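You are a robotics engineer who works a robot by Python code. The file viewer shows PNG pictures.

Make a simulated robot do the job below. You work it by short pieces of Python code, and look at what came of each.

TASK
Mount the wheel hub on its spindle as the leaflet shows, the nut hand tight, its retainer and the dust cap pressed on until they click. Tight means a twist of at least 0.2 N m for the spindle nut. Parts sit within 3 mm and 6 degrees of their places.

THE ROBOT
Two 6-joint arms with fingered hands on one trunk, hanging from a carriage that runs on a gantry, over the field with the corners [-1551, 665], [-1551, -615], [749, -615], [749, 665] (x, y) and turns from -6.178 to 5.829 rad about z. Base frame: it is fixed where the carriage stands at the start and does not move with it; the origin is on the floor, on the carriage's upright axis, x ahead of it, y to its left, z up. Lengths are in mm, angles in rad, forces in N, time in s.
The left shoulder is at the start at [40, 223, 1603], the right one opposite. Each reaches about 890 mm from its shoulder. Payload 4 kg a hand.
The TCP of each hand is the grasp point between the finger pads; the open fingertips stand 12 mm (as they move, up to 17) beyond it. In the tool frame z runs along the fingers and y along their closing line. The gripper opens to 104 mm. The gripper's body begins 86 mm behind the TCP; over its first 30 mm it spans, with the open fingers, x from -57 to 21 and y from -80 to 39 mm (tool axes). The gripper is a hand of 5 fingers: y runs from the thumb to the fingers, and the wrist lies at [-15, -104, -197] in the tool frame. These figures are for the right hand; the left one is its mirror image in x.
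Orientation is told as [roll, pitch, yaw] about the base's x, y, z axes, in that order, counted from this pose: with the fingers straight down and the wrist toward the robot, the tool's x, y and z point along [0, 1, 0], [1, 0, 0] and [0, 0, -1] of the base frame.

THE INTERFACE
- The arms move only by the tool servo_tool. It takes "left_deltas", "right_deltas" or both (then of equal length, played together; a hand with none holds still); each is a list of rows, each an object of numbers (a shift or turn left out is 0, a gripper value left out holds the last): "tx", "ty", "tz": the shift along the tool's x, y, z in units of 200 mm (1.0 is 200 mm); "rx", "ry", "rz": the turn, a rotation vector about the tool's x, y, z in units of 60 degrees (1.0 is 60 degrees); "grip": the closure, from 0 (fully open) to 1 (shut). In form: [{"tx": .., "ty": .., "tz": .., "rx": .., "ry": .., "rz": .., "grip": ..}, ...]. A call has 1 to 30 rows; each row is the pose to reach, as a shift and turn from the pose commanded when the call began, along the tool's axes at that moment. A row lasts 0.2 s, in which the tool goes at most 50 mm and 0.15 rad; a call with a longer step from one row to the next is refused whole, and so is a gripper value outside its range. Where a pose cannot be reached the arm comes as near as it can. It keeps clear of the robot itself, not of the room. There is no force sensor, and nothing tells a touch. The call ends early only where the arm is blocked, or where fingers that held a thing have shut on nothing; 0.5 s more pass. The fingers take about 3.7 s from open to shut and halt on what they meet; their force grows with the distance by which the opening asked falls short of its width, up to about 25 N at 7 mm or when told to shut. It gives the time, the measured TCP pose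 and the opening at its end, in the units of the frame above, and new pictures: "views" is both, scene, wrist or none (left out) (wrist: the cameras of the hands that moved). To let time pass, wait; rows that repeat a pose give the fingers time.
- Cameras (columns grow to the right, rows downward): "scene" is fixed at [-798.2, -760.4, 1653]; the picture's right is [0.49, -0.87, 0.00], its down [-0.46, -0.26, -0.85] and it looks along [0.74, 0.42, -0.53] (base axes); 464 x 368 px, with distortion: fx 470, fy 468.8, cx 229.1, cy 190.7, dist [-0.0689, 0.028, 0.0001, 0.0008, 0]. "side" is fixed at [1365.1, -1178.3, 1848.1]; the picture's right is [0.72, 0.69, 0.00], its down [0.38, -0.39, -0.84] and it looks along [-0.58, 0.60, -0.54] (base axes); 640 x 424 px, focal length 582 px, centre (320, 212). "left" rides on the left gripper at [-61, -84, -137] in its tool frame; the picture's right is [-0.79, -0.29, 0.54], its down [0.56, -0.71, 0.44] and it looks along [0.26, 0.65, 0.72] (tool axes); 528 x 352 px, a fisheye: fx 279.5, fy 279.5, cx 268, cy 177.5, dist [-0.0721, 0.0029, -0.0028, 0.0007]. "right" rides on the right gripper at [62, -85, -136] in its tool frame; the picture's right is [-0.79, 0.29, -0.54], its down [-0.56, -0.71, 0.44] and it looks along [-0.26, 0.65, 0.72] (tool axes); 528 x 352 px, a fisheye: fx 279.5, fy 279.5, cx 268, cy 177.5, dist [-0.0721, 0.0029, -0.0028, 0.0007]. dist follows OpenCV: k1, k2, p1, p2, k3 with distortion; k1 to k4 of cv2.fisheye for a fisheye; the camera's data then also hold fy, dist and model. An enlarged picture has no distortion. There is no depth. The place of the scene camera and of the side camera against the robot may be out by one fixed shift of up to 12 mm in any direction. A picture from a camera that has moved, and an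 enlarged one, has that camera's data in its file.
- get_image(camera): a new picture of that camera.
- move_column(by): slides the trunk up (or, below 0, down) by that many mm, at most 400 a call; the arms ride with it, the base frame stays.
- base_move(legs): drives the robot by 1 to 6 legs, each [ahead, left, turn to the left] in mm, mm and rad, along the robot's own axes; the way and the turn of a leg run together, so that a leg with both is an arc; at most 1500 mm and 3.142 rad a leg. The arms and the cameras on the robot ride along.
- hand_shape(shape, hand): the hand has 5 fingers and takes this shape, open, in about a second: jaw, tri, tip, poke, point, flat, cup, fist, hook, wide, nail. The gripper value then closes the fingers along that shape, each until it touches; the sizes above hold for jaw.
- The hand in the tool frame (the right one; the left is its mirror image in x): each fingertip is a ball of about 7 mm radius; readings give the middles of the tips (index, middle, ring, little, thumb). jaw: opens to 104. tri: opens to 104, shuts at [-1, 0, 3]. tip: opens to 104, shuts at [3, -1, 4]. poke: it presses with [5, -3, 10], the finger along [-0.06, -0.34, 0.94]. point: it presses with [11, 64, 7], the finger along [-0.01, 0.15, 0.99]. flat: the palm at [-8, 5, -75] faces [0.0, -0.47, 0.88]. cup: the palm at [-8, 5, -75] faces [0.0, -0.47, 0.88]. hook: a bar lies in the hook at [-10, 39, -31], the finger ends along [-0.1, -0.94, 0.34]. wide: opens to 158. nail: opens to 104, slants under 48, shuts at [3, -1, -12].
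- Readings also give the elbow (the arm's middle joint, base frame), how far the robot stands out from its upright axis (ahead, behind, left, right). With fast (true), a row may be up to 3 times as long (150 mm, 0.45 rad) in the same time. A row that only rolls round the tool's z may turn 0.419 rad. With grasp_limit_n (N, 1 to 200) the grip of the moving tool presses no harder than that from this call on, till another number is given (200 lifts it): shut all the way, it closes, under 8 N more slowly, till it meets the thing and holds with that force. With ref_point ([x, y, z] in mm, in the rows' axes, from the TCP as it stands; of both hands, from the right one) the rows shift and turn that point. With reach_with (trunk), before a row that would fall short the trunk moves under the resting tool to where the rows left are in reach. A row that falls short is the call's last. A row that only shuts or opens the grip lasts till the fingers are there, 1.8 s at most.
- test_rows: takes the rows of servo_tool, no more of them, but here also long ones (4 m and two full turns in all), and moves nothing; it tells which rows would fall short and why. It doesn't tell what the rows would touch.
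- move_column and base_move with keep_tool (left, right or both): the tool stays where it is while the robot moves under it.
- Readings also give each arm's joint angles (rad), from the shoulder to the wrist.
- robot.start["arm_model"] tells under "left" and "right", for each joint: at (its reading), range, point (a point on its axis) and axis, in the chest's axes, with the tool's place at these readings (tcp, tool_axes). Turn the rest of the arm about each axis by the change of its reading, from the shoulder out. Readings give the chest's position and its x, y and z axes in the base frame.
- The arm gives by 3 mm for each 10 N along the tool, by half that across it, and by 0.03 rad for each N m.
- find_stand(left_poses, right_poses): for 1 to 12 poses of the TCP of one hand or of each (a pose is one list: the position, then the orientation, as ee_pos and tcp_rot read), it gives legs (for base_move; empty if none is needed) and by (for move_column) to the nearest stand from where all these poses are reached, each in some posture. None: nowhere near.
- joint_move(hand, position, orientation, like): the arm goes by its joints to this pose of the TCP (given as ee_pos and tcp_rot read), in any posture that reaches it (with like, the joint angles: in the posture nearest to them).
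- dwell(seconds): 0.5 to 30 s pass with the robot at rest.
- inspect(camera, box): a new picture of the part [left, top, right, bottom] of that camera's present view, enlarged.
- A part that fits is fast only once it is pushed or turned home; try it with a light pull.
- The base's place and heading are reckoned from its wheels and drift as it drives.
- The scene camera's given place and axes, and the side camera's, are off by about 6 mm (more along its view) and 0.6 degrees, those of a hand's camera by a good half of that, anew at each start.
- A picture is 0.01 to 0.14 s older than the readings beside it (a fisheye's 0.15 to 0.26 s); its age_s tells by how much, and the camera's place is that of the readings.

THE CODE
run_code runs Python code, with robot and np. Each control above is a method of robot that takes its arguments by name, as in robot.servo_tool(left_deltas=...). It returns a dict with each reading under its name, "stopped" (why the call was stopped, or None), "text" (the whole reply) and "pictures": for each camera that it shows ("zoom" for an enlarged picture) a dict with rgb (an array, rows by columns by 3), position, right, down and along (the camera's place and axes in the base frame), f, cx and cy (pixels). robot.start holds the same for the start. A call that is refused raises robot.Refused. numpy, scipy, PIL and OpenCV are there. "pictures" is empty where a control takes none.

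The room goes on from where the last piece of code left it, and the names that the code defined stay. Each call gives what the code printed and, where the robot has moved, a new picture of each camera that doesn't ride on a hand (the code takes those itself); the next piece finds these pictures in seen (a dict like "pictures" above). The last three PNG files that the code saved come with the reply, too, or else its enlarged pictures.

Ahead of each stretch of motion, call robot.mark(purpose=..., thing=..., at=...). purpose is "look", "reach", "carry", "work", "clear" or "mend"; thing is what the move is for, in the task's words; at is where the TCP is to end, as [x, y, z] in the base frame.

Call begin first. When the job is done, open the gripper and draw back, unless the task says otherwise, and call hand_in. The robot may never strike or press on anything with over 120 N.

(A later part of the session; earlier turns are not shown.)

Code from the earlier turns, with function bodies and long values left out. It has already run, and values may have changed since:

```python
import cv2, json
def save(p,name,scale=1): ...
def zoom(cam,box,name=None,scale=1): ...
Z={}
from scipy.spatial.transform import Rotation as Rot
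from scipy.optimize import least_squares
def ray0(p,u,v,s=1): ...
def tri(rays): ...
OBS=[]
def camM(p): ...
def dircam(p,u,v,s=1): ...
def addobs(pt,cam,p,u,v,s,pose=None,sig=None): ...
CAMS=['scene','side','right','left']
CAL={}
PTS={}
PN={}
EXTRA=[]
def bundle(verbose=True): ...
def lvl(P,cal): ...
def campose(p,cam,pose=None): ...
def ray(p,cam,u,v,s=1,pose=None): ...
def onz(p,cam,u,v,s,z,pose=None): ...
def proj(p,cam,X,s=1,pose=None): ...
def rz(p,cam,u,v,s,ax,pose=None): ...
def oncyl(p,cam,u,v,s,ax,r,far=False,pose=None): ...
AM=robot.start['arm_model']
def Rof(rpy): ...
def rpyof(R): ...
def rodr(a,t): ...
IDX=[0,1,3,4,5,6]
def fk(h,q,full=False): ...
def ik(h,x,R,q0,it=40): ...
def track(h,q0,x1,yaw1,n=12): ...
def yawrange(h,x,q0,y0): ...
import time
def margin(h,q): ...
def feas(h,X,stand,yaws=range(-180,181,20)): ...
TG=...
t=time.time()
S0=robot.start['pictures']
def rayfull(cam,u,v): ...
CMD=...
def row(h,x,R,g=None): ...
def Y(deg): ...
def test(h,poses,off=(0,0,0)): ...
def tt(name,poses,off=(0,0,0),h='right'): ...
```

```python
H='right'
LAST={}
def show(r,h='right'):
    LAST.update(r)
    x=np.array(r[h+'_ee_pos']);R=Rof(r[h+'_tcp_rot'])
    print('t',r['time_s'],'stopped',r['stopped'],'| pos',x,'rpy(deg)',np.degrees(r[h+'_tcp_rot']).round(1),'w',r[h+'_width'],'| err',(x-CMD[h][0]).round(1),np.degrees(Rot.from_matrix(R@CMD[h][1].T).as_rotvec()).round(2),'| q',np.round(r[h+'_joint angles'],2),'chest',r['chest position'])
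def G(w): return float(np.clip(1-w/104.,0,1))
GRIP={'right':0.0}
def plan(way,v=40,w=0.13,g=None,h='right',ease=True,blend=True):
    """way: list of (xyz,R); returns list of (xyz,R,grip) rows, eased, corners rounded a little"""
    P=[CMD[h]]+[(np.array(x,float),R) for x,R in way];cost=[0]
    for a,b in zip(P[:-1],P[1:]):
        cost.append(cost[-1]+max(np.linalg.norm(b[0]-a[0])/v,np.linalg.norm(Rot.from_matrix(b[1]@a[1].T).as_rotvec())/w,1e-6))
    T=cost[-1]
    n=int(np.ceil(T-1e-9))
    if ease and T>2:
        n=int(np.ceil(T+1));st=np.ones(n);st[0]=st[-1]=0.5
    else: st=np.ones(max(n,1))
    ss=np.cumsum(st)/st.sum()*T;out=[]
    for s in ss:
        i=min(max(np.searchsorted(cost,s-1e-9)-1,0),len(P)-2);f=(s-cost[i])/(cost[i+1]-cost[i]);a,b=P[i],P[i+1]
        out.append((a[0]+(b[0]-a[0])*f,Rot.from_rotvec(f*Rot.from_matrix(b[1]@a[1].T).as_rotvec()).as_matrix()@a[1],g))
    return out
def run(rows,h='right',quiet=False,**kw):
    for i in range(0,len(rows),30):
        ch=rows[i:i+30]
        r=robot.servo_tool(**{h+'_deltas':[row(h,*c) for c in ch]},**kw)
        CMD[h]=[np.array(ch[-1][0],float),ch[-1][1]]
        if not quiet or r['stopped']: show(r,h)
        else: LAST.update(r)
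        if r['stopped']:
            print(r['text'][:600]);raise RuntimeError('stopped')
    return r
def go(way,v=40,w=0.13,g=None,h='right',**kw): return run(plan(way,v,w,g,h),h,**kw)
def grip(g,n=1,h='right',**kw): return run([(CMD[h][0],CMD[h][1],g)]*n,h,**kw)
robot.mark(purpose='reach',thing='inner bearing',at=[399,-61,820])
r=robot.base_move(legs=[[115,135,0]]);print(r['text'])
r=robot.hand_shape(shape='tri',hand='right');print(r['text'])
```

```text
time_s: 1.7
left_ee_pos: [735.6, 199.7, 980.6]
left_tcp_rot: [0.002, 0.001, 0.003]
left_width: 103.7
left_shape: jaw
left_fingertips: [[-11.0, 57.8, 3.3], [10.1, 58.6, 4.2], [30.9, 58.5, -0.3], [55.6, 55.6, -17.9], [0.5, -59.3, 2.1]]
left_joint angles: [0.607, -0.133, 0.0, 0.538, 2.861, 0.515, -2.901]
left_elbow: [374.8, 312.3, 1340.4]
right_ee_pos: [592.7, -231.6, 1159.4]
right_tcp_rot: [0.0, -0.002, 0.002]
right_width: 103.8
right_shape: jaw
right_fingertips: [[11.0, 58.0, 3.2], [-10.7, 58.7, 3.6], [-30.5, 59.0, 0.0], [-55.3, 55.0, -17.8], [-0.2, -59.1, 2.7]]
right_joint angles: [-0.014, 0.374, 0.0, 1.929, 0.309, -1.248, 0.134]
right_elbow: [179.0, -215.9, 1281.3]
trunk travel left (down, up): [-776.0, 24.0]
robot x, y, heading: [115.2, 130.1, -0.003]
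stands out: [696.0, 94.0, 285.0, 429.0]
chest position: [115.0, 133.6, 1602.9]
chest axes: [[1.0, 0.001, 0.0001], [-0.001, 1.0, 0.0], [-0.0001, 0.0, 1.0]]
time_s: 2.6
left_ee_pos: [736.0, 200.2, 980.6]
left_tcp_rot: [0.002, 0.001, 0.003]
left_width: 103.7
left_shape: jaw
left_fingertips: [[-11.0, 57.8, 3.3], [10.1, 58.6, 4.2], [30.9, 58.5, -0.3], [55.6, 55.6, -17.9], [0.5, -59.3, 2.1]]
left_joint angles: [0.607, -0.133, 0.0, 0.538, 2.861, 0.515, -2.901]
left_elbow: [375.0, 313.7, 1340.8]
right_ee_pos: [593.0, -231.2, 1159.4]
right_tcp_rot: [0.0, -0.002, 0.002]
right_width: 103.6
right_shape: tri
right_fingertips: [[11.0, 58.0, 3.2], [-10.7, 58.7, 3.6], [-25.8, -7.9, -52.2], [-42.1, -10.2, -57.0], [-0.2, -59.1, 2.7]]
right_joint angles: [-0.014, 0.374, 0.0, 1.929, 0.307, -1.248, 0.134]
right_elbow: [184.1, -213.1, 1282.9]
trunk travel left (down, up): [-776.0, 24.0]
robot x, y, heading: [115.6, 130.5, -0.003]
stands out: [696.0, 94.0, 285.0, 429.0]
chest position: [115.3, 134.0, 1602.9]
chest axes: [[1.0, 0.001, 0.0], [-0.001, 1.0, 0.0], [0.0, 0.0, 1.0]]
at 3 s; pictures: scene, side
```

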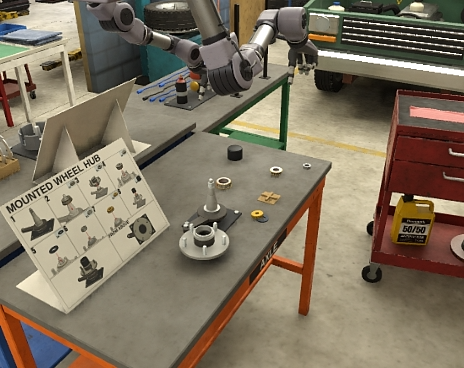

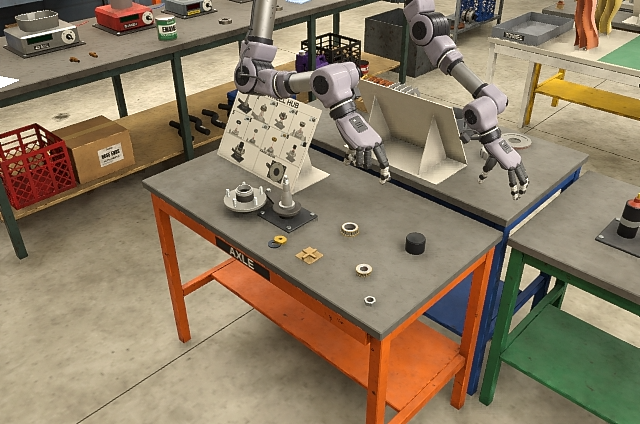

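```python
from scipy.ndimage import map_coordinates, gaussian_filter
CMD['right']=[np.array([593.2,-231.4,1159.8]),Rof([0,0,0.0])]
CMD['left']=[np.array([735.8,200,980.4]),Rof([0,0,0.0])]
FULL={}
def full(cam):
    FULL[cam]=robot.get_image(camera=cam)['pictures'][cam];return FULL[cam]
def zoomat(cam,X,half,fresh=False):
    p=full(cam) if (fresh or cam not in FULL) else FULL[cam]
    o,M=campose(p,cam);c=proj(p,cam,np.array(X,float))[0];hp=half/np.linalg.norm(np.array(X)-o)*p['f']
    Hh,W=p['rgb'].shape[:2]
    box=[max(0,c[0]-hp),max(0,c[1]-hp),min(W,c[0]+hp),min(Hh,c[1]+hp)]
    if box[2]-box[0]<4 or box[3]-box[1]<4: return None
    z=zoom(cam,[int(np.floor(box[0])),int(np.floor(box[1])),int(np.ceil(box[2])),int(np.ceil(box[3]))]);z['cam']=cam;return z
def samp(p,cam,X,pose=None,sm=0.7):
    uv=proj(p,cam,X.reshape(-1,3),1,pose)-0.5
    if '_g' not in p: p['_g']=gaussian_filter(p['rgb'].astype(float),(sm,sm,0))
    out=np.stack([map_coordinates(p['_g'][...,c],[uv[:,1],uv[:,0]],order=1,mode='nearest') for c in range(3)],-1)
    return out.reshape(X.shape[:-1]+(3,))
def fitcircle(p,cam,X,r,search=6,rs=1.0,pose=None,angs=None,sign=0):
    """circle on the level plane z=X[2]; returns centre, radius, rms, inlier share"""
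    X=np.array(X,float);th=np.radians(np.arange(0,360,4) if angs is None else np.array(angs));U=np.stack([np.cos(th),np.sin(th),0*th],1)
    def score(c,rr,d=0.5):
        a=samp(p,cam,c[:,None,:]+(rr+d)*U,pose)-samp(p,cam,c[:,None,:]+(rr-d)*U,pose)
        m=np.linalg.norm(a,axis=-1) if sign==0 else np.maximum(sign*a.sum(-1),0)
        return np.sqrt(m).mean(1)
    if search>0:
        gx=np.arange(-search,search+.01,0.4);c=X+np.array([[a,b,0] for a in gx for b in gx])
        X=c[np.argmax(score(c,r))]
    for it,w in enumerate((rs,0.6*rs)):
        ds=np.arange(-w,w+.001,0.04);Q=X+(r+ds)[None,:,None]*U[:,None,:];I=samp(p,cam,Q,pose)
        gI=gaussian_filter(I,(0,2.5,0),order=(0,1,0),mode='nearest');m=np.linalg.norm(gI,axis=-1) if sign==0 else sign*gI.sum(-1)
        k=m.argmax(1);E=Q[np.arange(len(th)),k];ok=(k>0)&(k<len(ds)-1)
        s=least_squares(lambda a:np.hypot(E[ok,0]-a[0],E[ok,1]-a[1])-a[2],[X[0],X[1],r],loss='cauchy',f_scale=0.1)
        X=np.array([s.x[0],s.x[1],X[2]]);r=s.x[2]
    return X,r,float((np.abs(s.fun)<0.2).sum()/len(th))
def rect(p,cam,X,half,n=300,pose=None,circ=()):
    X=np.array(X,float);g=(np.arange(n)+.5)/n*2*half-half
    Q=X+np.stack([*np.meshgrid(g,-g),np.zeros((n,n))],-1);im=np.ascontiguousarray(samp(p,cam,Q,pose).clip(0,255).astype(np.uint8))
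    for c,r in circ:
        for a in np.radians(np.arange(0,360,10)):
            q=(np.array(c[:2])+r*np.array([np.cos(a),np.sin(a)])-X[:2])*[1,-1];q=(q+half)/(2*half)*n;cv2.circle(im,(int(q[0]),int(q[1])),1,(255,0,0),-1)
    return im
def montage(ims,name,cols=4):
    h=max(i.shape[0] for i in ims);w=max(i.shape[1] for i in ims);cols=min(cols,len(ims));rows=-(-len(ims)//cols)
    M=np.zeros((rows*h,cols*w,3),np.uint8)
    for k,i in enumerate(ims): M[k//cols*h:k//cols*h+i.shape[0],k%cols*w:k%cols*w+i.shape[1]]=i
    save(M,name)
PTS['tip']=np.array([197.7,-135.8,950.])
RAD={'ib':(25.3,0),'ob':(21.0,-1),'nut':(9.6,1),'cap':(26.9,0),'ret':(6.3,1),'hub':(22.7,1),'tip':(4.5,-1)}
def measure(cam,names,pose=None,search=6):
    full(cam);ims=[];out={}
    for k in names:
        r,sg=RAD[k];p=zoomat(cam,PTS[k],r+14)
        if p is None: print(k,'out of view');continue
        c,rr,q=fitcircle(p,cam,PTS[k],r,search,sign=sg);print(cam,k,(c-PTS[k]).round(2),round(rr,2),round(q,2))
        ims.append(rect(p,cam,PTS[k],r+10,200,circ=[(c,rr)]));out[k]=(p,proj(p,cam,c)[0],q,rr)
    return out,ims
RAD['ib']=(23.3,-1)
m1,i1=measure('right',['ob','nut','cap','ib'])
m2,i2=measure('scene',['ob','nut','cap','ib','hub','tip'],search=2)
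m3,i3=measure('side',['ob','nut','cap','ib','hub','tip'],search=2)
montage(i2+i3+i1,'a.png',6)
Z['dt2']=zoomat('side',[198,-136,935],25);save(Z['dt2'],'b.png',1.5)
```

```text
right ob [0.54 1.7  0.  ] 20.92 1.0
right nut [0.01 1.89 0.  ] 9.51 1.0
right cap [1.15 1.77 0.  ] 26.96 0.83
right ib [0.59 2.24 0.  ] 23.37 0.76
scene ob [0.21 0.05 0.  ] 20.94 0.82
scene nut [-0.3   0.09  0.  ] 9.55 0.98
scene cap [-0.05 -0.01  0.  ] 26.83 0.84
scene ib [0.02 0.11 0.  ] 23.36 0.78
scene hub [-0.14 -0.08  0.  ] 22.63 1.0
scene tip [-0.45 -0.15  0.  ] 4.44 0.97
side ob [0.04 0.02 0.  ] 20.97 0.84
side nut [ 0.01 -0.12  0.  ] 9.57 1.0
side cap [-0.12 -0.    0.  ] 26.81 0.92
side ib [0.03 0.13 0.  ] 23.39 0.76
side hub [-0.19 -0.3   0.  ] 22.55 0.93
side tip [ 0.08 -0.81  0.  ] 4.48 0.86
at 3 s; pictures: a.png, b.png
```

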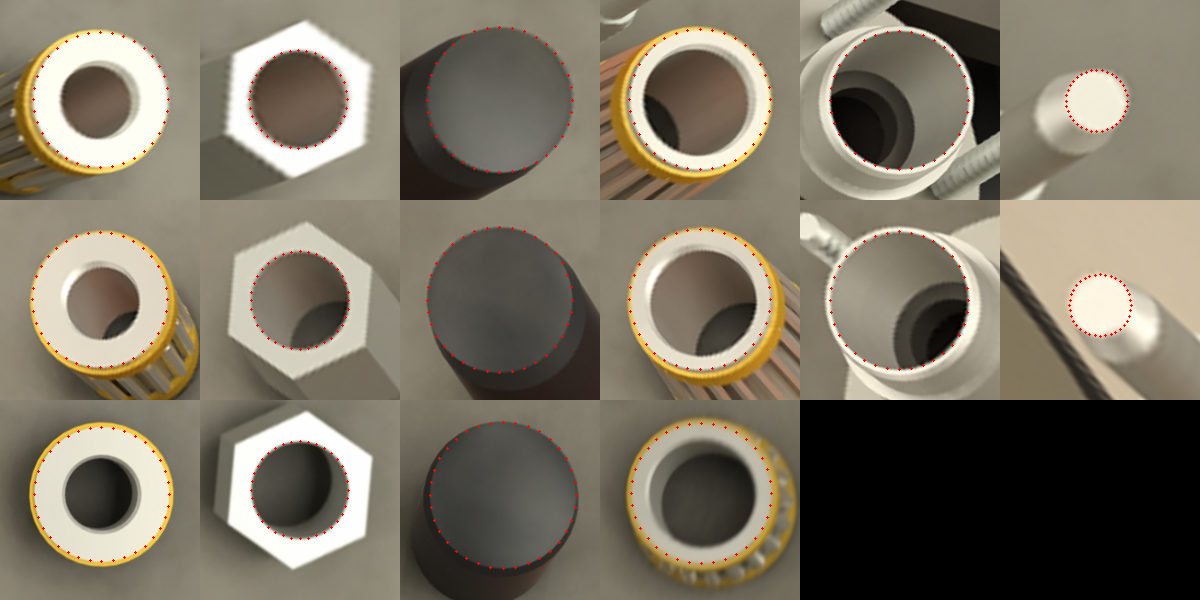

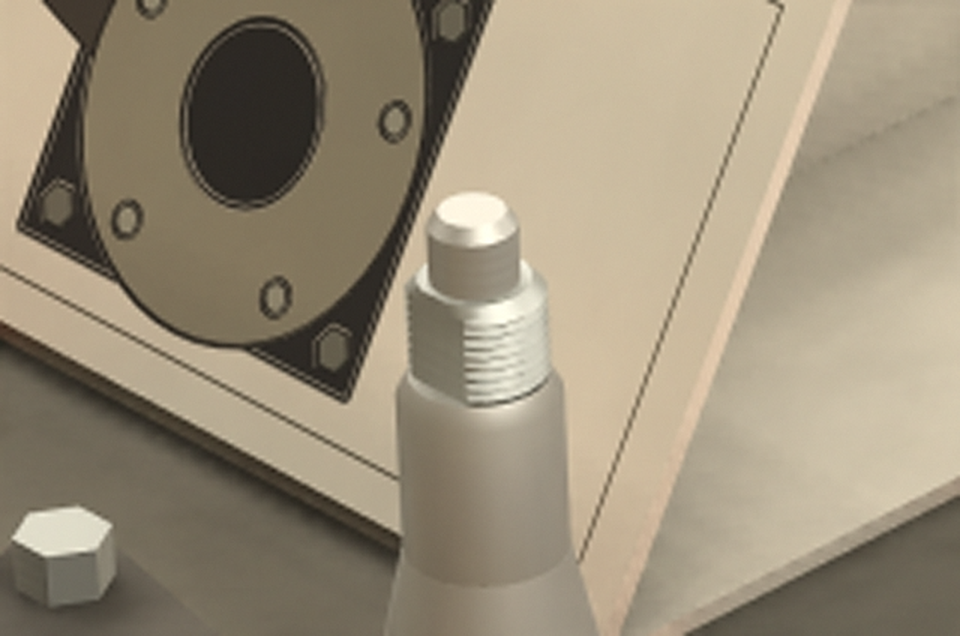

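```python
def addm(m,cam,pose=None,qmin=0.5,replace=True):
    for k,(p,uv,q,rr) in m.items():
        if q<qmin: continue
        if replace: OBS[:]=[o for o in OBS if not(o[0]==k and o[1]==cam and o[2]==pose)]
        addobs(k,cam,p,uv[0],uv[1],1,pose,sig=0.0001 if cam in('scene','side') else 0.0006)
addm(m1,'right','r1');addm(m2,'scene');addm(m3,'side')
import inspect as _i
def bundle(verbose=True,names=None):
    pts=sorted({o[0] for o in OBS}); poses=sorted({o[2] for o in OBS if o[2]})
    x0=np.zeros(27+6*len(poses)+3*len(pts)); off=27+6*len(poses)
    for i,c in enumerate(CAMS): x0[6*i:6*i+6]=np.r_[CAL[c]]
    x0[24:27]=CAL['shift']
    for i,k in enumerate(pts):
        x0[off+3*i:off+3*i+3]=PTS[k] if k in PTS else tri([(o[4],o[3]@o[5]) for o in OBS if o[0]==k])[0]
    def unpack(x):
        cal={c:(x[6*i:6*i+3],x[6*i+3:6*i+6]) for i,c in enumerate(CAMS)}; cal['shift']=x[24:27]
        pn={k:(x[27+6*i:30+6*i],x[30+6*i:33+6*i]) for i,k in enumerate(poses)}
        P={k:x[off+3*i:off+3*i+3] for i,k in enumerate(pts)}
        return cal,pn,P
    def res(x,det=False):
        cal,pn,P=unpack(x);r=[];D=[]
        RC={c:Rot.from_rotvec(cal[c][0]*1e-3).as_matrix() for c in CAMS}
        RP={k:Rot.from_rotvec(pn[k][0]*1e-3).as_matrix() for k in poses}
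        for pt,cam,pose,C,pos,d,sig in OBS:
            o=pos+C@cal[cam][1];M=C@RC[cam]
            if cam in('scene','side'): o=o+cal['shift']
            if pose: o=o+pn[pose][1];M=RP[pose]@M
            e=M.T@(P[pt]-o);n=np.linalg.norm(e);r+=list((e/n-d)/sig);D.append((pt,cam,pose,round(float(np.linalg.norm(e/n-d)*n),2)))
        if det: return D
        for c in CAMS:
            k=1 if c in('scene','side') else 0.55
            r+=list(cal[c][0]/(7*k))+list(cal[c][1]/(np.array([4,4,7])*k))
        r+=list(cal['shift']/5)
        for k in poses:
            if k in('r0','l0'): r+=list(pn[k][0]/[1.5,1.5,3])+list(pn[k][1]/[2,2,0.5])
            else: r+=list(pn[k][0]/1.5)+list(pn[k][1]/0.5)
        for f in EXTRA: r+=list(f(P,cal))
        return np.array(r)
    s=least_squares(res,x0)
    cal,pn,P=unpack(s.x);CAL.update(cal);PTS.update(P);PN.update(pn)
    cov=np.linalg.inv(s.jac.T@s.jac);sd=np.sqrt(np.diag(cov))
    if verbose:
        print('cost',round(s.cost,1),'right',cal['right'][0].round(1),cal['right'][1].round(1),'sd',sd[12:18].round(1))
        for i,k in enumerate(pts):
            if names is None or k in names: print(k,P[k].round(1),sd[off+3*i:off+3*i+3].round(1))
        print([d for d in res(s.x,True) if d[3]>0.5],{k:np.r_[v].round(1).tolist() for k,v in pn.items()})
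bundle(names=['ib','tip'])
print(test('right',[([399,-60,880],Y(60)),([399,-60,818],Y(60))]).split('\n')[0])
r=go([([410,-70,940],Y(60)),([399,-60,875],Y(60))],v=45,g=G(72))
print(r['right_fingertips'])
m1,i1=measure('right',['ob','cap','ib','tip'])
montage(i1,'a.png',6);save(FULL['right'],'b.png',1.5)
```

```text
cost 10.4 right [ 3.2  1.4 -1.7] [ 1.  -1.7 -0.2] sd [2.7 2.9 2.6 1.8 1.8 2.6]
ib [398.6 -59.9 818.6] [2.4 2.1 2.7]
tip [ 197.2 -135.2  950.2] [2.5 2.1 2.5]
[('nut', 'left', 'l0', 0.64)] {'l0': [0.2, 0.4, -2.2, -0.8, 0.3, -0.0], 'r0': [0.4, -0.1, -0.7, 0.8, 1.3, 0.2], 'r1': [-0.6, -0.3, 0.5, 0.0, -0.1, -0.1]}
every row is in reach
t 5.3 stopped None | pos [398.8 -62.  873.1] rpy(deg) [ 0.   0.1 60. ] w 70.7 | err [-0.2 -2.  -1.9] [-0.05  0.03 -0.01] | q [-0.23  0.05  0.    1.38  0.76 -0.94 -1.43] chest [115.4, 134.0, 1603.0]
[[9.3, 42.7, 3.8], [-10.2, 42.7, 3.9], [-26.3, -7.2, -54.4], [-41.3, -10.2, -61.9], [0.5, -43.7, 2.8]]
right ob [-4.91 -0.42  0.  ] 20.46 0.71
right cap [-6.7  -3.79  0.  ] 26.73 0.31
right ib [-0.06 -3.14  0.  ] 23.33 0.56
tip out of view
at 5 s; pictures: scene, side, a.png, b.png
```

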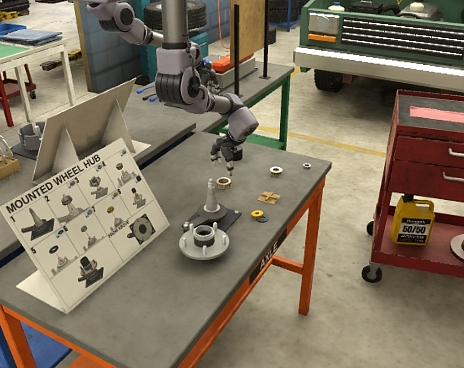

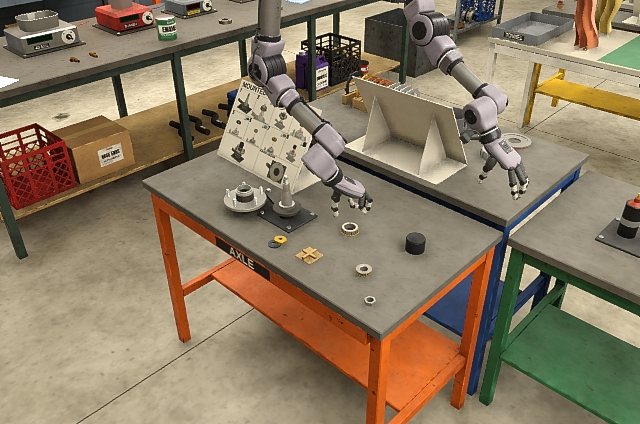

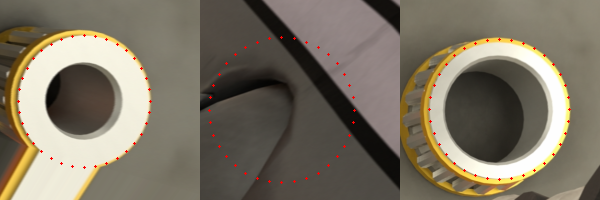

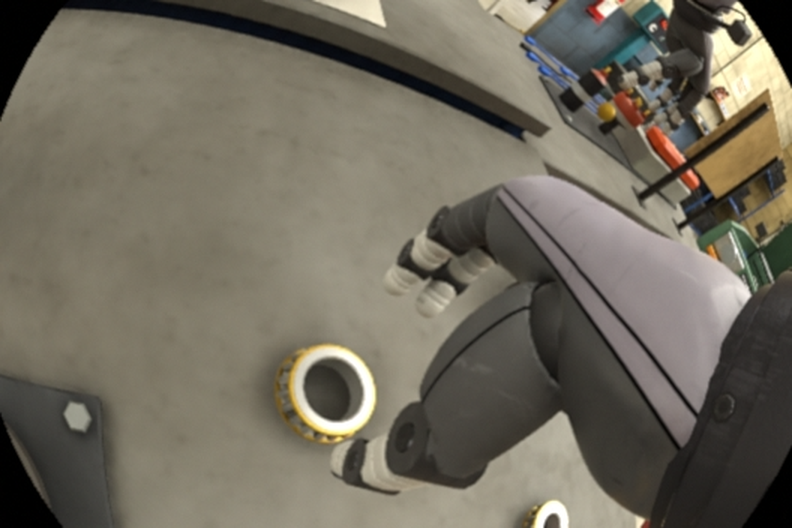

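```python
def blue(p):
    q=dict(p);q.pop('_g',None);q['rgb']=np.repeat(p['rgb'][...,2:3],3,2);return q
def measure(cam,names,pose=None,search=6,P=None):
    full(cam);ims=[];out={};P={**PTS,**(P or {})}
    for k in names:
        r,sg=RAD[k];p=zoomat(cam,P[k],r+14)
        if p is None: print(k,'out of view');continue
        c,rr,q=fitcircle(blue(p) if k in('ib','ob') else p,cam,P[k],r,search,sign=sg);print(cam,k,(c-P[k]).round(2),round(rr,2),round(q,2))
        ims.append(rect(p,cam,P[k],r+10,200,circ=[(c,rr)]));out[k]=(p,proj(p,cam,c)[0],q,rr)
    return out,ims
RAD['b1']=(6.0,-1)
m1,i1=measure('right',['ob','ib','b1'])
m2,i2=measure('scene',['ob','ib','b1'],search=2);m3,i3=measure('side',['ob','ib','b1'],search=2)
montage(i1+i2+i3,'a.png',6)
def tipsW(r=None,h='right'):
    r=r or LAST;return np.array(r[h+'_ee_pos'])+np.array(r[h+'_fingertips'])@Rof(r[h+'_tcp_rot']).T
def overlay(p,cam,pts,rad=7,s=1.5):
    im=cv2.resize(p['rgb'],None,fx=s,fy=s,interpolation=cv2.INTER_CUBIC);o,M=campose(p,cam)
    for X in pts:
        uv=proj(p,cam,X,s)[0];cv2.circle(im,(int(uv[0]*16),int(uv[1]*16)),int(16*rad*s*p['f']/((X-o)@M[:,2])),(255,0,0),1,cv2.LINE_AA,4)
    return im
addm(m1,'right','r2',0.2);addm(m2,'scene',None,0.2);addm(m3,'side',None,0.2)
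bundle(names=['ib','tip'])
T=tipsW()[[0,1,4]]
pa=zoomat('scene',CMD[H][0]+[0,0,35],65);pb=zoomat('side',CMD[H][0]+[0,0,35],65)
save(overlay(pa,'scene',T,s=2),'b.png');save(overlay(pb,'side',T),'c.png')
```

```text
right ob [-4.99 -0.35  0.  ] 20.4 0.92
right ib [-0.57 -4.38  0.  ] 23.5 0.63
b1 out of view
scene ob [-0.01 -0.06  0.  ] 20.92 0.96
scene ib [-0.12 -0.1   0.  ] 23.32 0.93
scene b1 [-0.2  0.1  0. ] 6.04 0.63
side ob [ 0.16 -0.17  0.  ] 20.91 0.99
side ib [ 0.28 -0.25  0.  ] 23.31 0.86
side b1 [-0.26 -0.2   0.  ] 6.25 0.37
cost 20.0 right [ 2.5  7.9 -4.1] [ 0.3 -4.2  0.6] sd [2.5 2.4 2.1 1.4 1.4 2. ]
ib [401.6 -60.8 814.6] [1.3 1.4 2.5]
tip [ 199.  -136.3  947. ] [1.2 1.3 2.3]
[('b1', 'right', 'r0', 0.55), ('nut', 'left', 'l0', 0.59)] {'l0': [0.2, 0.2, -1.9, 0.0, -0.1, -0.0], 'r0': [0.3, 0.0, 0.5, 0.5, 0.5, 0.1], 'r1': [-0.7, -0.5, 1.5, 0.1, -0.1, -0.5], 'r2': [-0.0, -0.8, -1.6, -0.1, 0.1, 0.6]}
at 5 s; pictures: a.png, b.png, c.png
```

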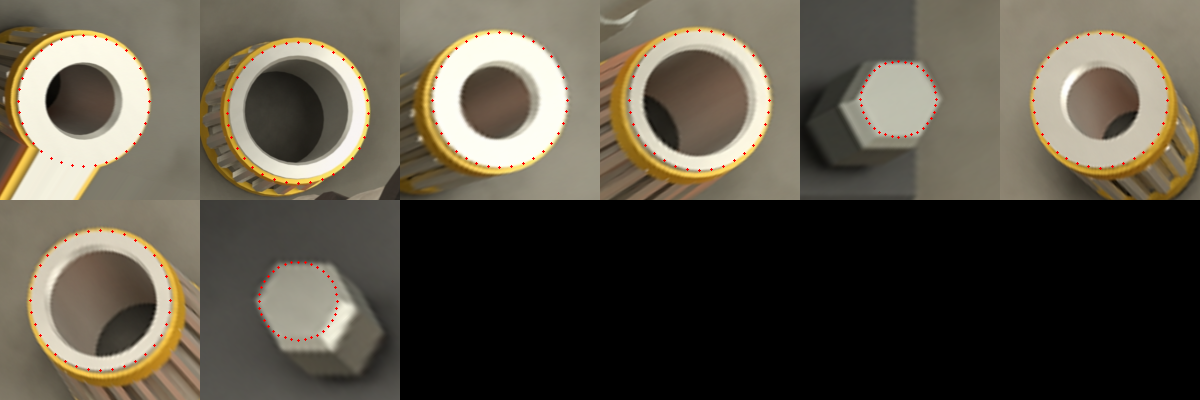

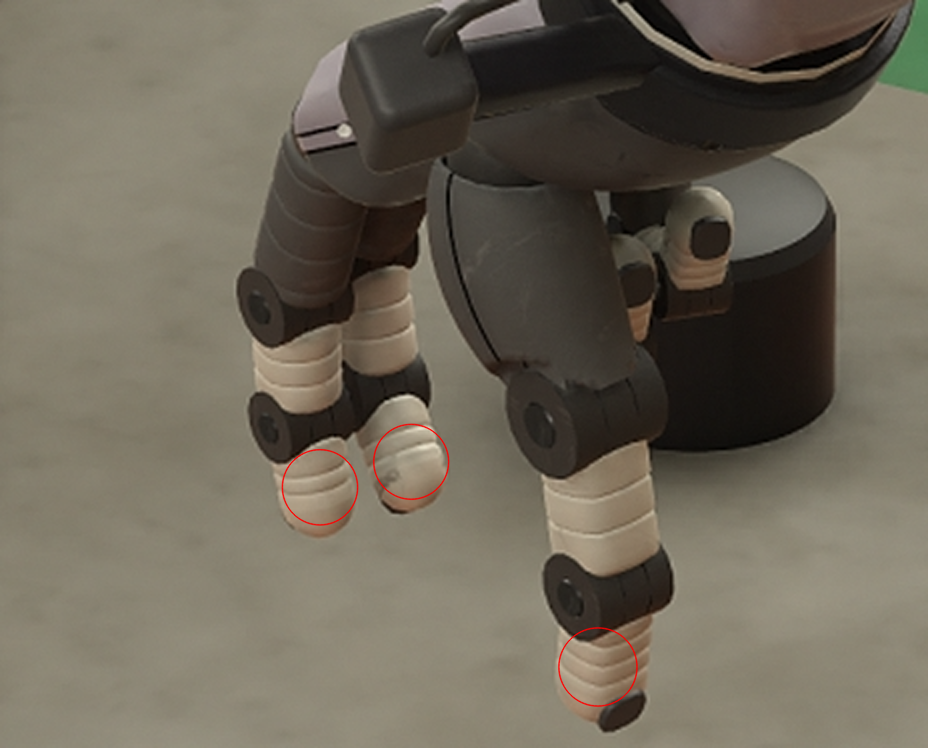

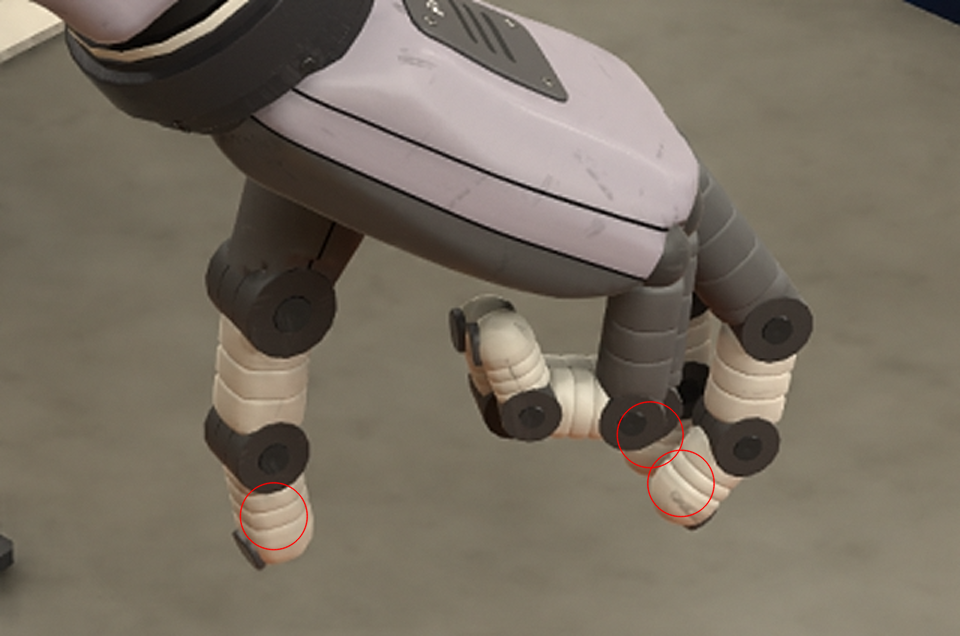

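```python
_fc=fitcircle
def fitcircle(p,cam,X,r,search=6,rs=1.0,pose=None,angs=None,sign=0,scales=(0.97,0.985,1,1.015)):
    best=None
    for sc in scales:
        try: o=_fc(p,cam,X,r*sc,search,rs,pose,angs,sign)
        except Exception as e: continue
        if best is None or o[2]>best[2]: best=o
    return best
DOBS={}
RT={'ib':23.32,'ob':20.92,'nut':9.56,'cap':26.83,'hub':22.6,'tip':4.46}
def addm(m,cam,pose=None,qmin=0.5,replace=True):
    for k,(p,uv,q,rr) in m.items():
        if q<qmin: continue
        if replace: OBS[:]=[o for o in OBS if not(o[0]==k and o[1]==cam and o[2]==pose)]
        addobs(k,cam,p,uv[0],uv[1],1,pose,sig=0.0001 if cam in('scene','side') else 0.0006)
        if cam=='right' and k in RT and q>0.75:
            o,M=campose(p,cam);d=np.linalg.norm(onz(p,cam,uv[0],uv[1],1,PTS[k][2])-o)*RT[k]/rr
            DOBS[(k,pose)]=(np.array(p['position']),camM(p),d,d*0.1/RT[k])
def dres(P,cal): return [(np.linalg.norm(P[k]-pos-C@cal['right'][1])-d)/s for (k,_),(pos,C,d,s) in DOBS.items()]
KNOWN={}
def kres(P,cal): return [v for k,(X,s) in KNOWN.items() for v in (P[k]-X)/s]
EXTRA[:]=[lvl,dres,kres]
m1,i1=measure('right',['ob','ib']);addm(m1,'right','r2')
for n,X in zip(['f_i','f_m','f_t'],T): KNOWN[n]=(X,1.2);PTS[n]=X
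addobs('f_i','scene',pa,316,497,2,sig=0.0004);addobs('f_m','scene',pa,410,473,2,sig=0.0004);addobs('f_t','scene',pa,599,684,2,sig=0.0004)
addobs('f_t','side',pb,278,527,1.5,sig=0.0004);addobs('f_m','side',pb,684,492,1.5,sig=0.0004)
bundle(names=['ib','tip','f_i','f_m','f_t']);print(T)
pc=zoomat('right',CMD[H][0]+[0,0,0],52);save(overlay(pc,'right',T,s=1.7),'a.png')
```

```text
right ob [-1.08  0.9   0.  ] 21.0 0.89
right ib [-0.47  0.73  0.  ] 23.34 1.0
cost 18.9 right [ 2.8  7.8 -4.4] [ 1.4 -4.  -1.2] sd [2.4 2.1 1.8 0.9 1.  1. ]
f_i [411.9 -20.  869.3] [1.  0.9 0.9]
f_m [428.8 -30.1 869.2] [0.8 0.8 0.8]
f_t [376.4 -99.7 869.7] [0.8 0.7 0.8]
ib [401.  -61.2 817.3] [0.7 0.7 0.8]
tip [ 198.6 -136.6  949.5] [0.8 0.8 0.9]
[('b1', 'right', 'r0', 0.57), ('nut', 'left', 'l0', 0.59), ('f_t', 'scene', None, 0.62), ('f_t', 'side', None, 0.59)] {'l0': [0.1, 0.2, -2.1, 0.1, -0.1, 0.0], 'r0': [0.4, 0.0, -0.3, 0.7, 0.8, 0.1], 'r1': [-0.5, -0.6, 0.8, 0.2, -0.1, -0.5], 'r2': [-0.3, -1.0, -0.6, -0.1, 0.1, 0.5]}
[[412.1023 -20.3767 869.2573]
 [428.9878 -30.1301 869.1573]
 [376.5082 -99.5933 870.3437]]
at 5 s; pictures: a.png
```

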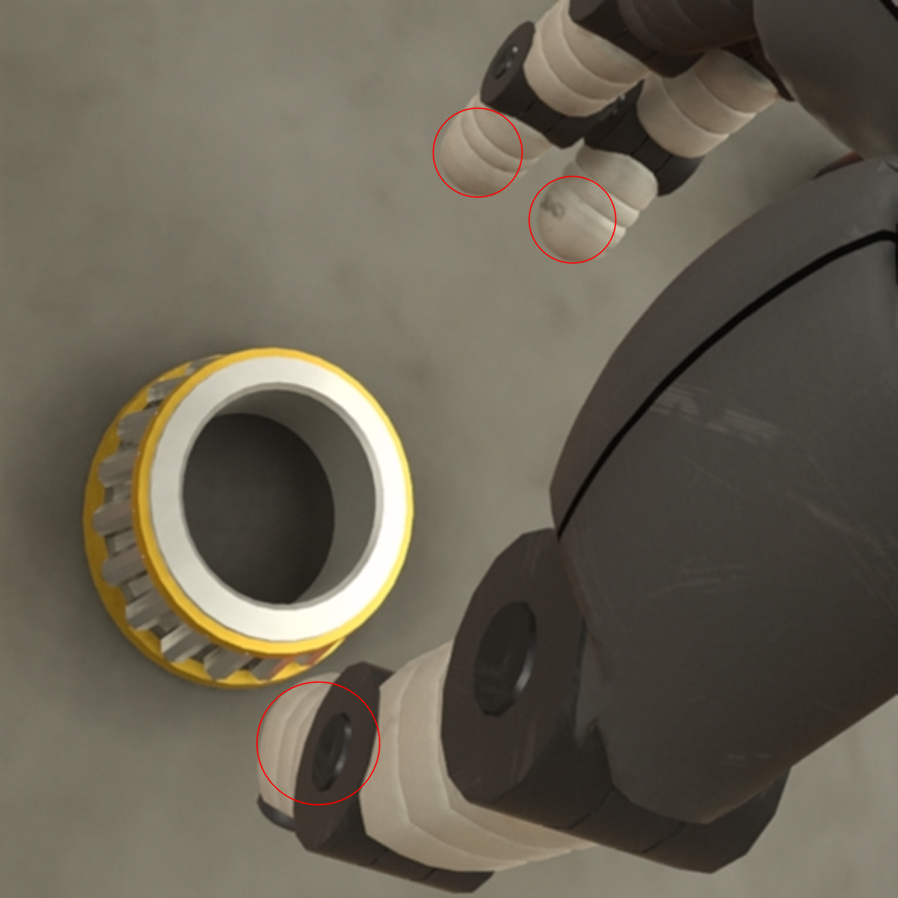

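```python
def err(): return np.array(LAST['right_ee_pos'])-CMD[H][0]
e0=err();tgt=np.array([401.0,-61.2,813.0])-Y(60)@[-0.2,0.2,0]
robot.mark(purpose='reach',thing='inner bearing',at=tgt.tolist())
r=go([(tgt-e0,Y(60))],v=22)
r=grip(1.0,grasp_limit_n=14);print(r['right_fingertips'])
m1,i1=measure('right',['ib']);m2,i2=measure('scene',['ib']);m3,i3=measure('side',['ib'])
pa=zoomat('scene',tgt+[0,0,10],45);pb=zoomat('side',tgt+[0,0,10],45)
montage([pa['rgb'],pb['rgb']],'a.png');montage(i1+i2+i3,'b.png')
```

```text
t 6.6 stopped None | pos [398.9 -60.6 815.7] rpy(deg) [ 0.   0.1 60. ] w 70.8 | err [-2.  -1.3  0.8] [-0.05  0.03 -0.01] | q [-0.08  0.05  0.    1.01  0.91 -0.79 -1.65] chest [115.3, 134.0, 1602.9]
t 9.7 stopped None | pos [400.4 -59.3 814. ] rpy(deg) [ 0.   0.1 60. ] w 0.1 | err [-0.5 -0.  -0.9] [-0.05  0.03 -0.01] | q [-0.07  0.05  0.    1.    0.91 -0.79 -1.65] chest [115.3, 134.0, 1602.9]
[[5.7, 4.6, 4.7], [-10.4, 3.3, 3.5], [-26.3, -7.2, -54.4], [-41.3, -10.2, -61.9], [-0.2, -6.9, 3.2]]
right ib [ 5.33 -4.12  0.  ] 22.86 0.41
scene ib [-6.64  6.19  0.  ] 23.09 0.4
side ib [5.83 1.5  0.  ] 23.54 0.4
at 10 s; pictures: scene, side, a.png, b.png
```

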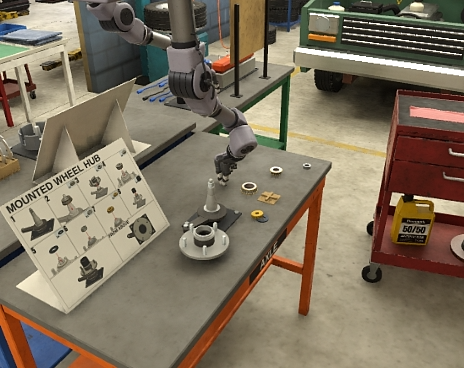

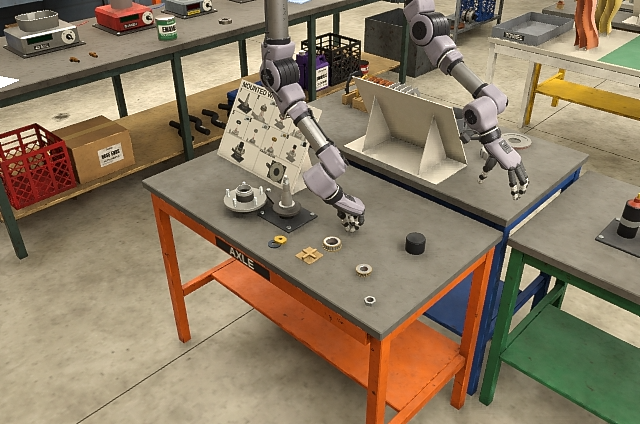

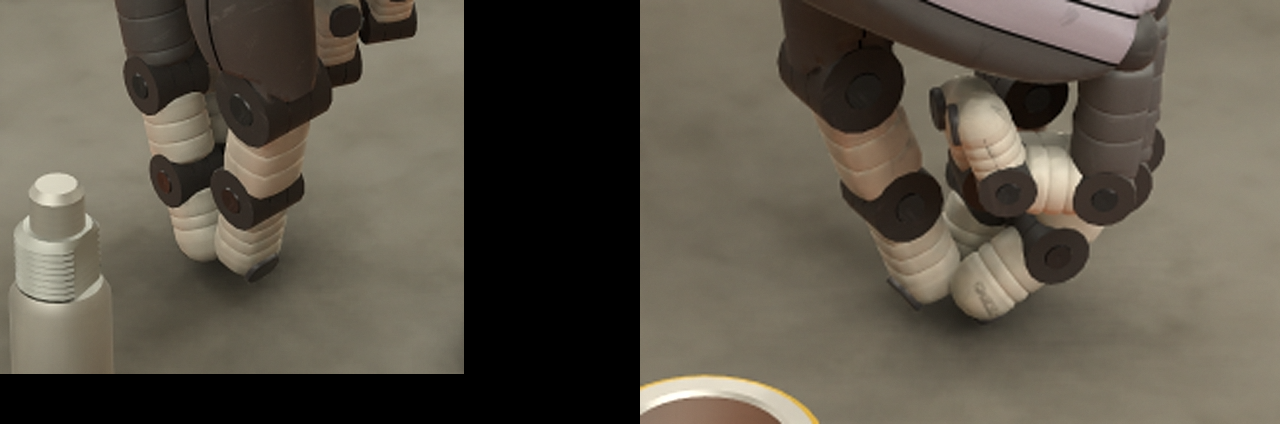

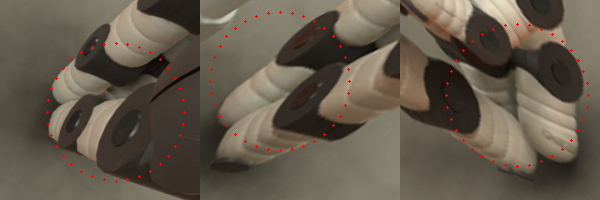

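```python
X,e=tri([rayfull('scene',249,185),rayfull('side',332,241)]);print(X,e)
pa=zoomat('scene',X,60,True);pb=zoomat('side',X,60,True);pc=full('right')
montage([pa['rgb'],pb['rgb']],'a.png');save(pc,'b.png',1.5)
```

```text
[ 413.0213 -154.8219  819.9345] [1.2266805497371256, 1.2266805497371323]
at 10 s; pictures: a.png, b.png
```

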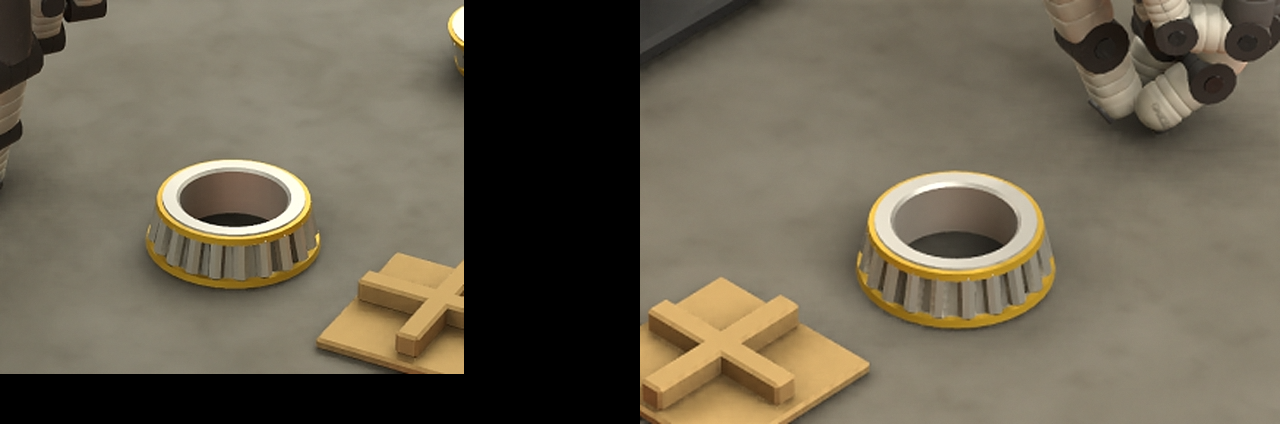

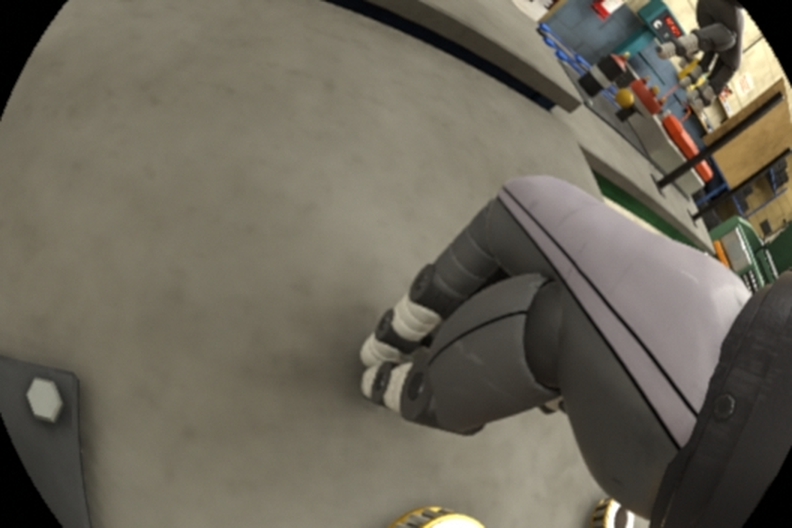

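```python
def locate(k,X,search=6,cams=('scene','side'),ims=None):
    rays=[]
    for c in cams:
        m,i=measure(c,[k],search=search,P={k:np.array(X,float)})
        if ims is not None: ims+=i
        if k in m and m[k][2]>0.3: rays.append(ray(m[k][0],c,*m[k][1]))
    x,e=tri(rays);print('->',k,x.round(2),np.round(e,2));return x
ims=[];ib=locate('ib',[413,-155,817.3],ims=ims)
tgt=np.array([ib[0],ib[1],812.2])+[0.7,0.8,0]
way=[(CMD[H][0]+[0,-5,30],Y(55)),(tgt+[0,0,33],Y(35)),(tgt,Y(35))]
print(test(H,way).split('\n')[0])
robot.mark(purpose='mend',thing='inner bearing',at=tgt.tolist())
r=go(way[:2],v=12,g=G(72))
m1,i1=measure('right',['ib'],P={'ib':ib})
print('tool coords',Rof(r['right_tcp_rot']).T@(onz(m1['ib'][0],'right',*m1['ib'][1],1,ib[2])-r['right_ee_pos']),r['right_fingertips'])
```

```text
scene ib [-0.02  0.18  0.  ] 23.4 0.98
side ib [-0.65  0.17  0.  ] 23.34 1.0
-> ib [ 412.57 -155.04  817.56] [0.03 0.03]
every row is in reach
t 12.6 stopped None | pos [ 412.8 -154.4  845.4] rpy(deg) [ 0.   0.2 35.2] w 71.9 | err [-0.5 -0.2  0.2] [-0.13  0.19  0.24] | q [-0.2   0.2   0.    1.21  0.95 -0.62 -1.21] chest [115.3, 134.0, 1602.9]
right ib [ 0.69 -5.58  0.  ] 23.53 0.77
tool coords [-5.3522 -3.1073 27.8557] [[9.4, 43.2, 4.1], [-9.7, 43.4, 4.0], [-25.9, -6.7, -56.3], [-41.3, -10.2, -61.9], [0.0, -43.5, 2.1]]
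at 13 s; pictures: scene, side, 139_zoom.png, 141_zoom.png, 145_zoom.png
```

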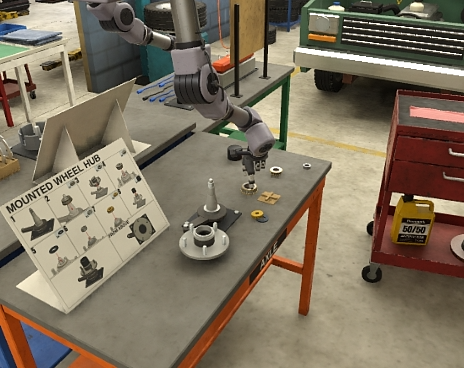

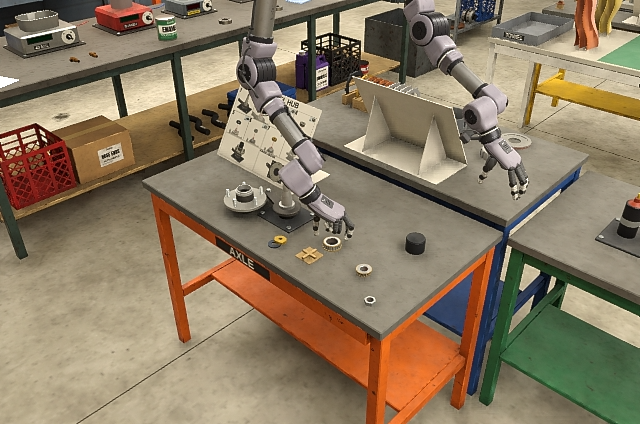

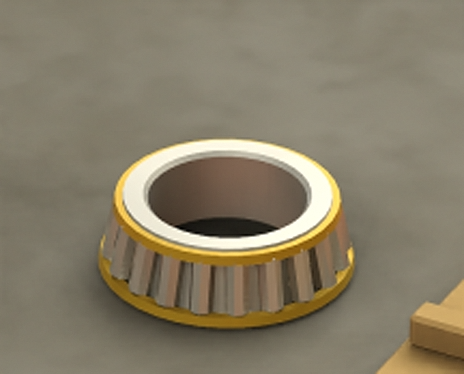

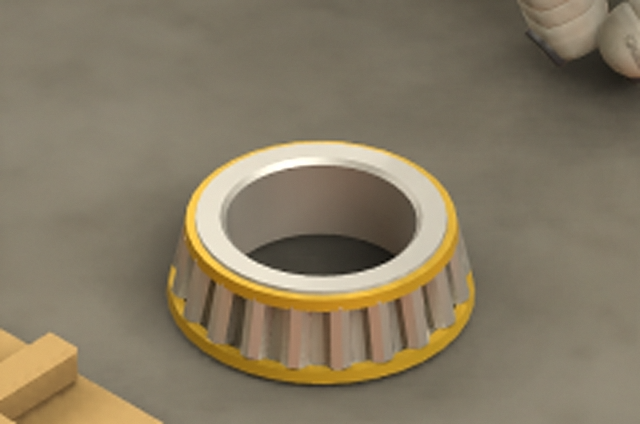

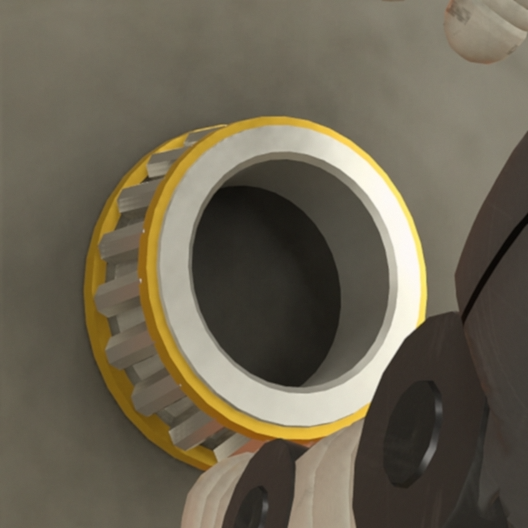

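```python
ims=[];ib2=locate('ib',ib,ims=ims,search=8)
m1,i1=measure('right',['ib'],P={'ib':ib2})
T=tipsW()[[0,1,4]]
pa=zoomat('scene',CMD[H][0]+[0,0,-10],50);pb=zoomat('side',CMD[H][0]+[0,0,-10],45)
montage([overlay(pa,'scene',T,s=1.2),overlay(pb,'side',T,s=1.1)],'a.png');montage(ims+i1,'b.png')
```

```text
scene ib [-0.33  0.12  0.  ] 23.27 0.8
side ib [-0.02 -0.02  0.  ] 23.32 1.0
-> ib [ 412.4  -154.87  817.42] [0.04 0.04]
right ib [ 0.97 -5.78  0.  ] 23.57 0.8
at 13 s; pictures: a.png, b.png
```

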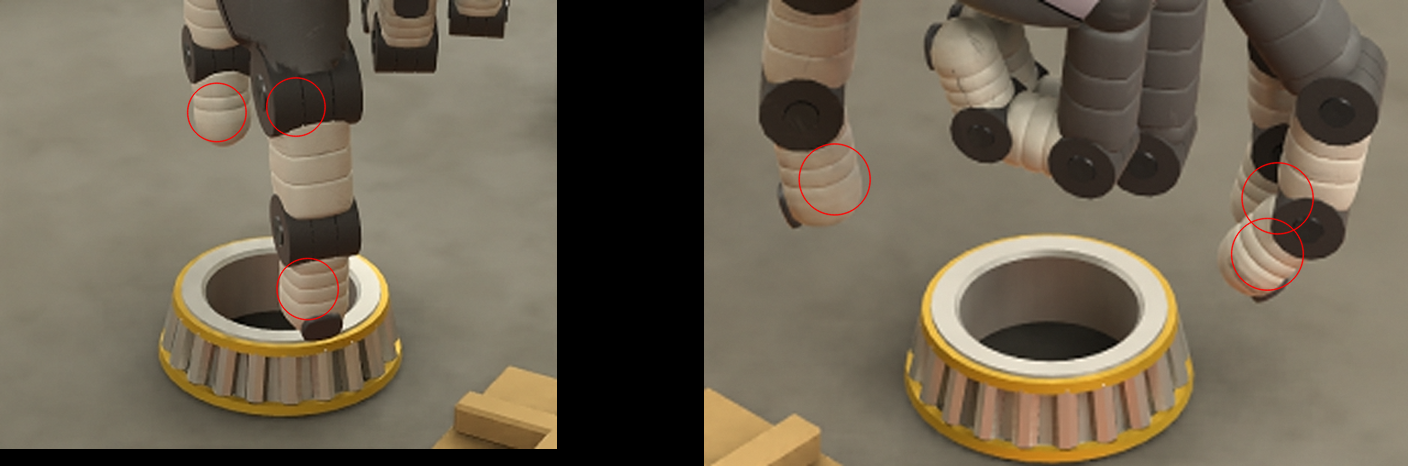

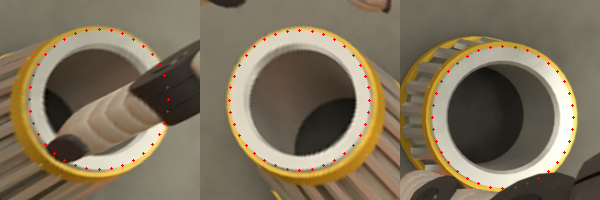

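```python
p=m1['ib'][0];print({k:v for k,v in p.items() if k not in('rgb','_g')});print({k:v for k,v in FULL['right'].items() if k not in('rgb','_g')})
c=onz(p,'right',*m1['ib'][1],1,ib2[2])
pc=zoomat('right',CMD[H][0]+[0,0,-10],60)
montage([rect(p,'right',ib2,36,500,circ=[(c,23.57)]),rect(pc,'right',ib2,36,500,circ=[(ib2,23.3)]),overlay(pc,'right',T,s=1)],'a.png')
```

```text
{'position': array([ 309.2, -153. ,  983.1]), 'right': array([ 0.6923, -0.4776,  0.5409]), 'down': array([-0.2575, -0.8638, -0.4331]), 'along': array([ 0.674 ,  0.1606, -0.7211]), 'f': 1184.1, 'cx': 406.2, 'cy': -83.3, 'age_s': 0.259, 'cam': 'right'}
{'position': array([ 309.2, -153. ,  983.1]), 'right': array([ 0.6923, -0.4776,  0.5409]), 'down': array([-0.2575, -0.8638, -0.4331]), 'along': array([ 0.674 ,  0.1606, -0.7211]), 'f': 279.5, 'cx': 268.0, 'cy': 177.5, 'fy': 279.5, 'dist': array([-0.0721,  0.0029, -0.0028,  0.0007]), 'model': 'fisheye', 'age_s': 0.259}
at 13 s; pictures: a.png
```

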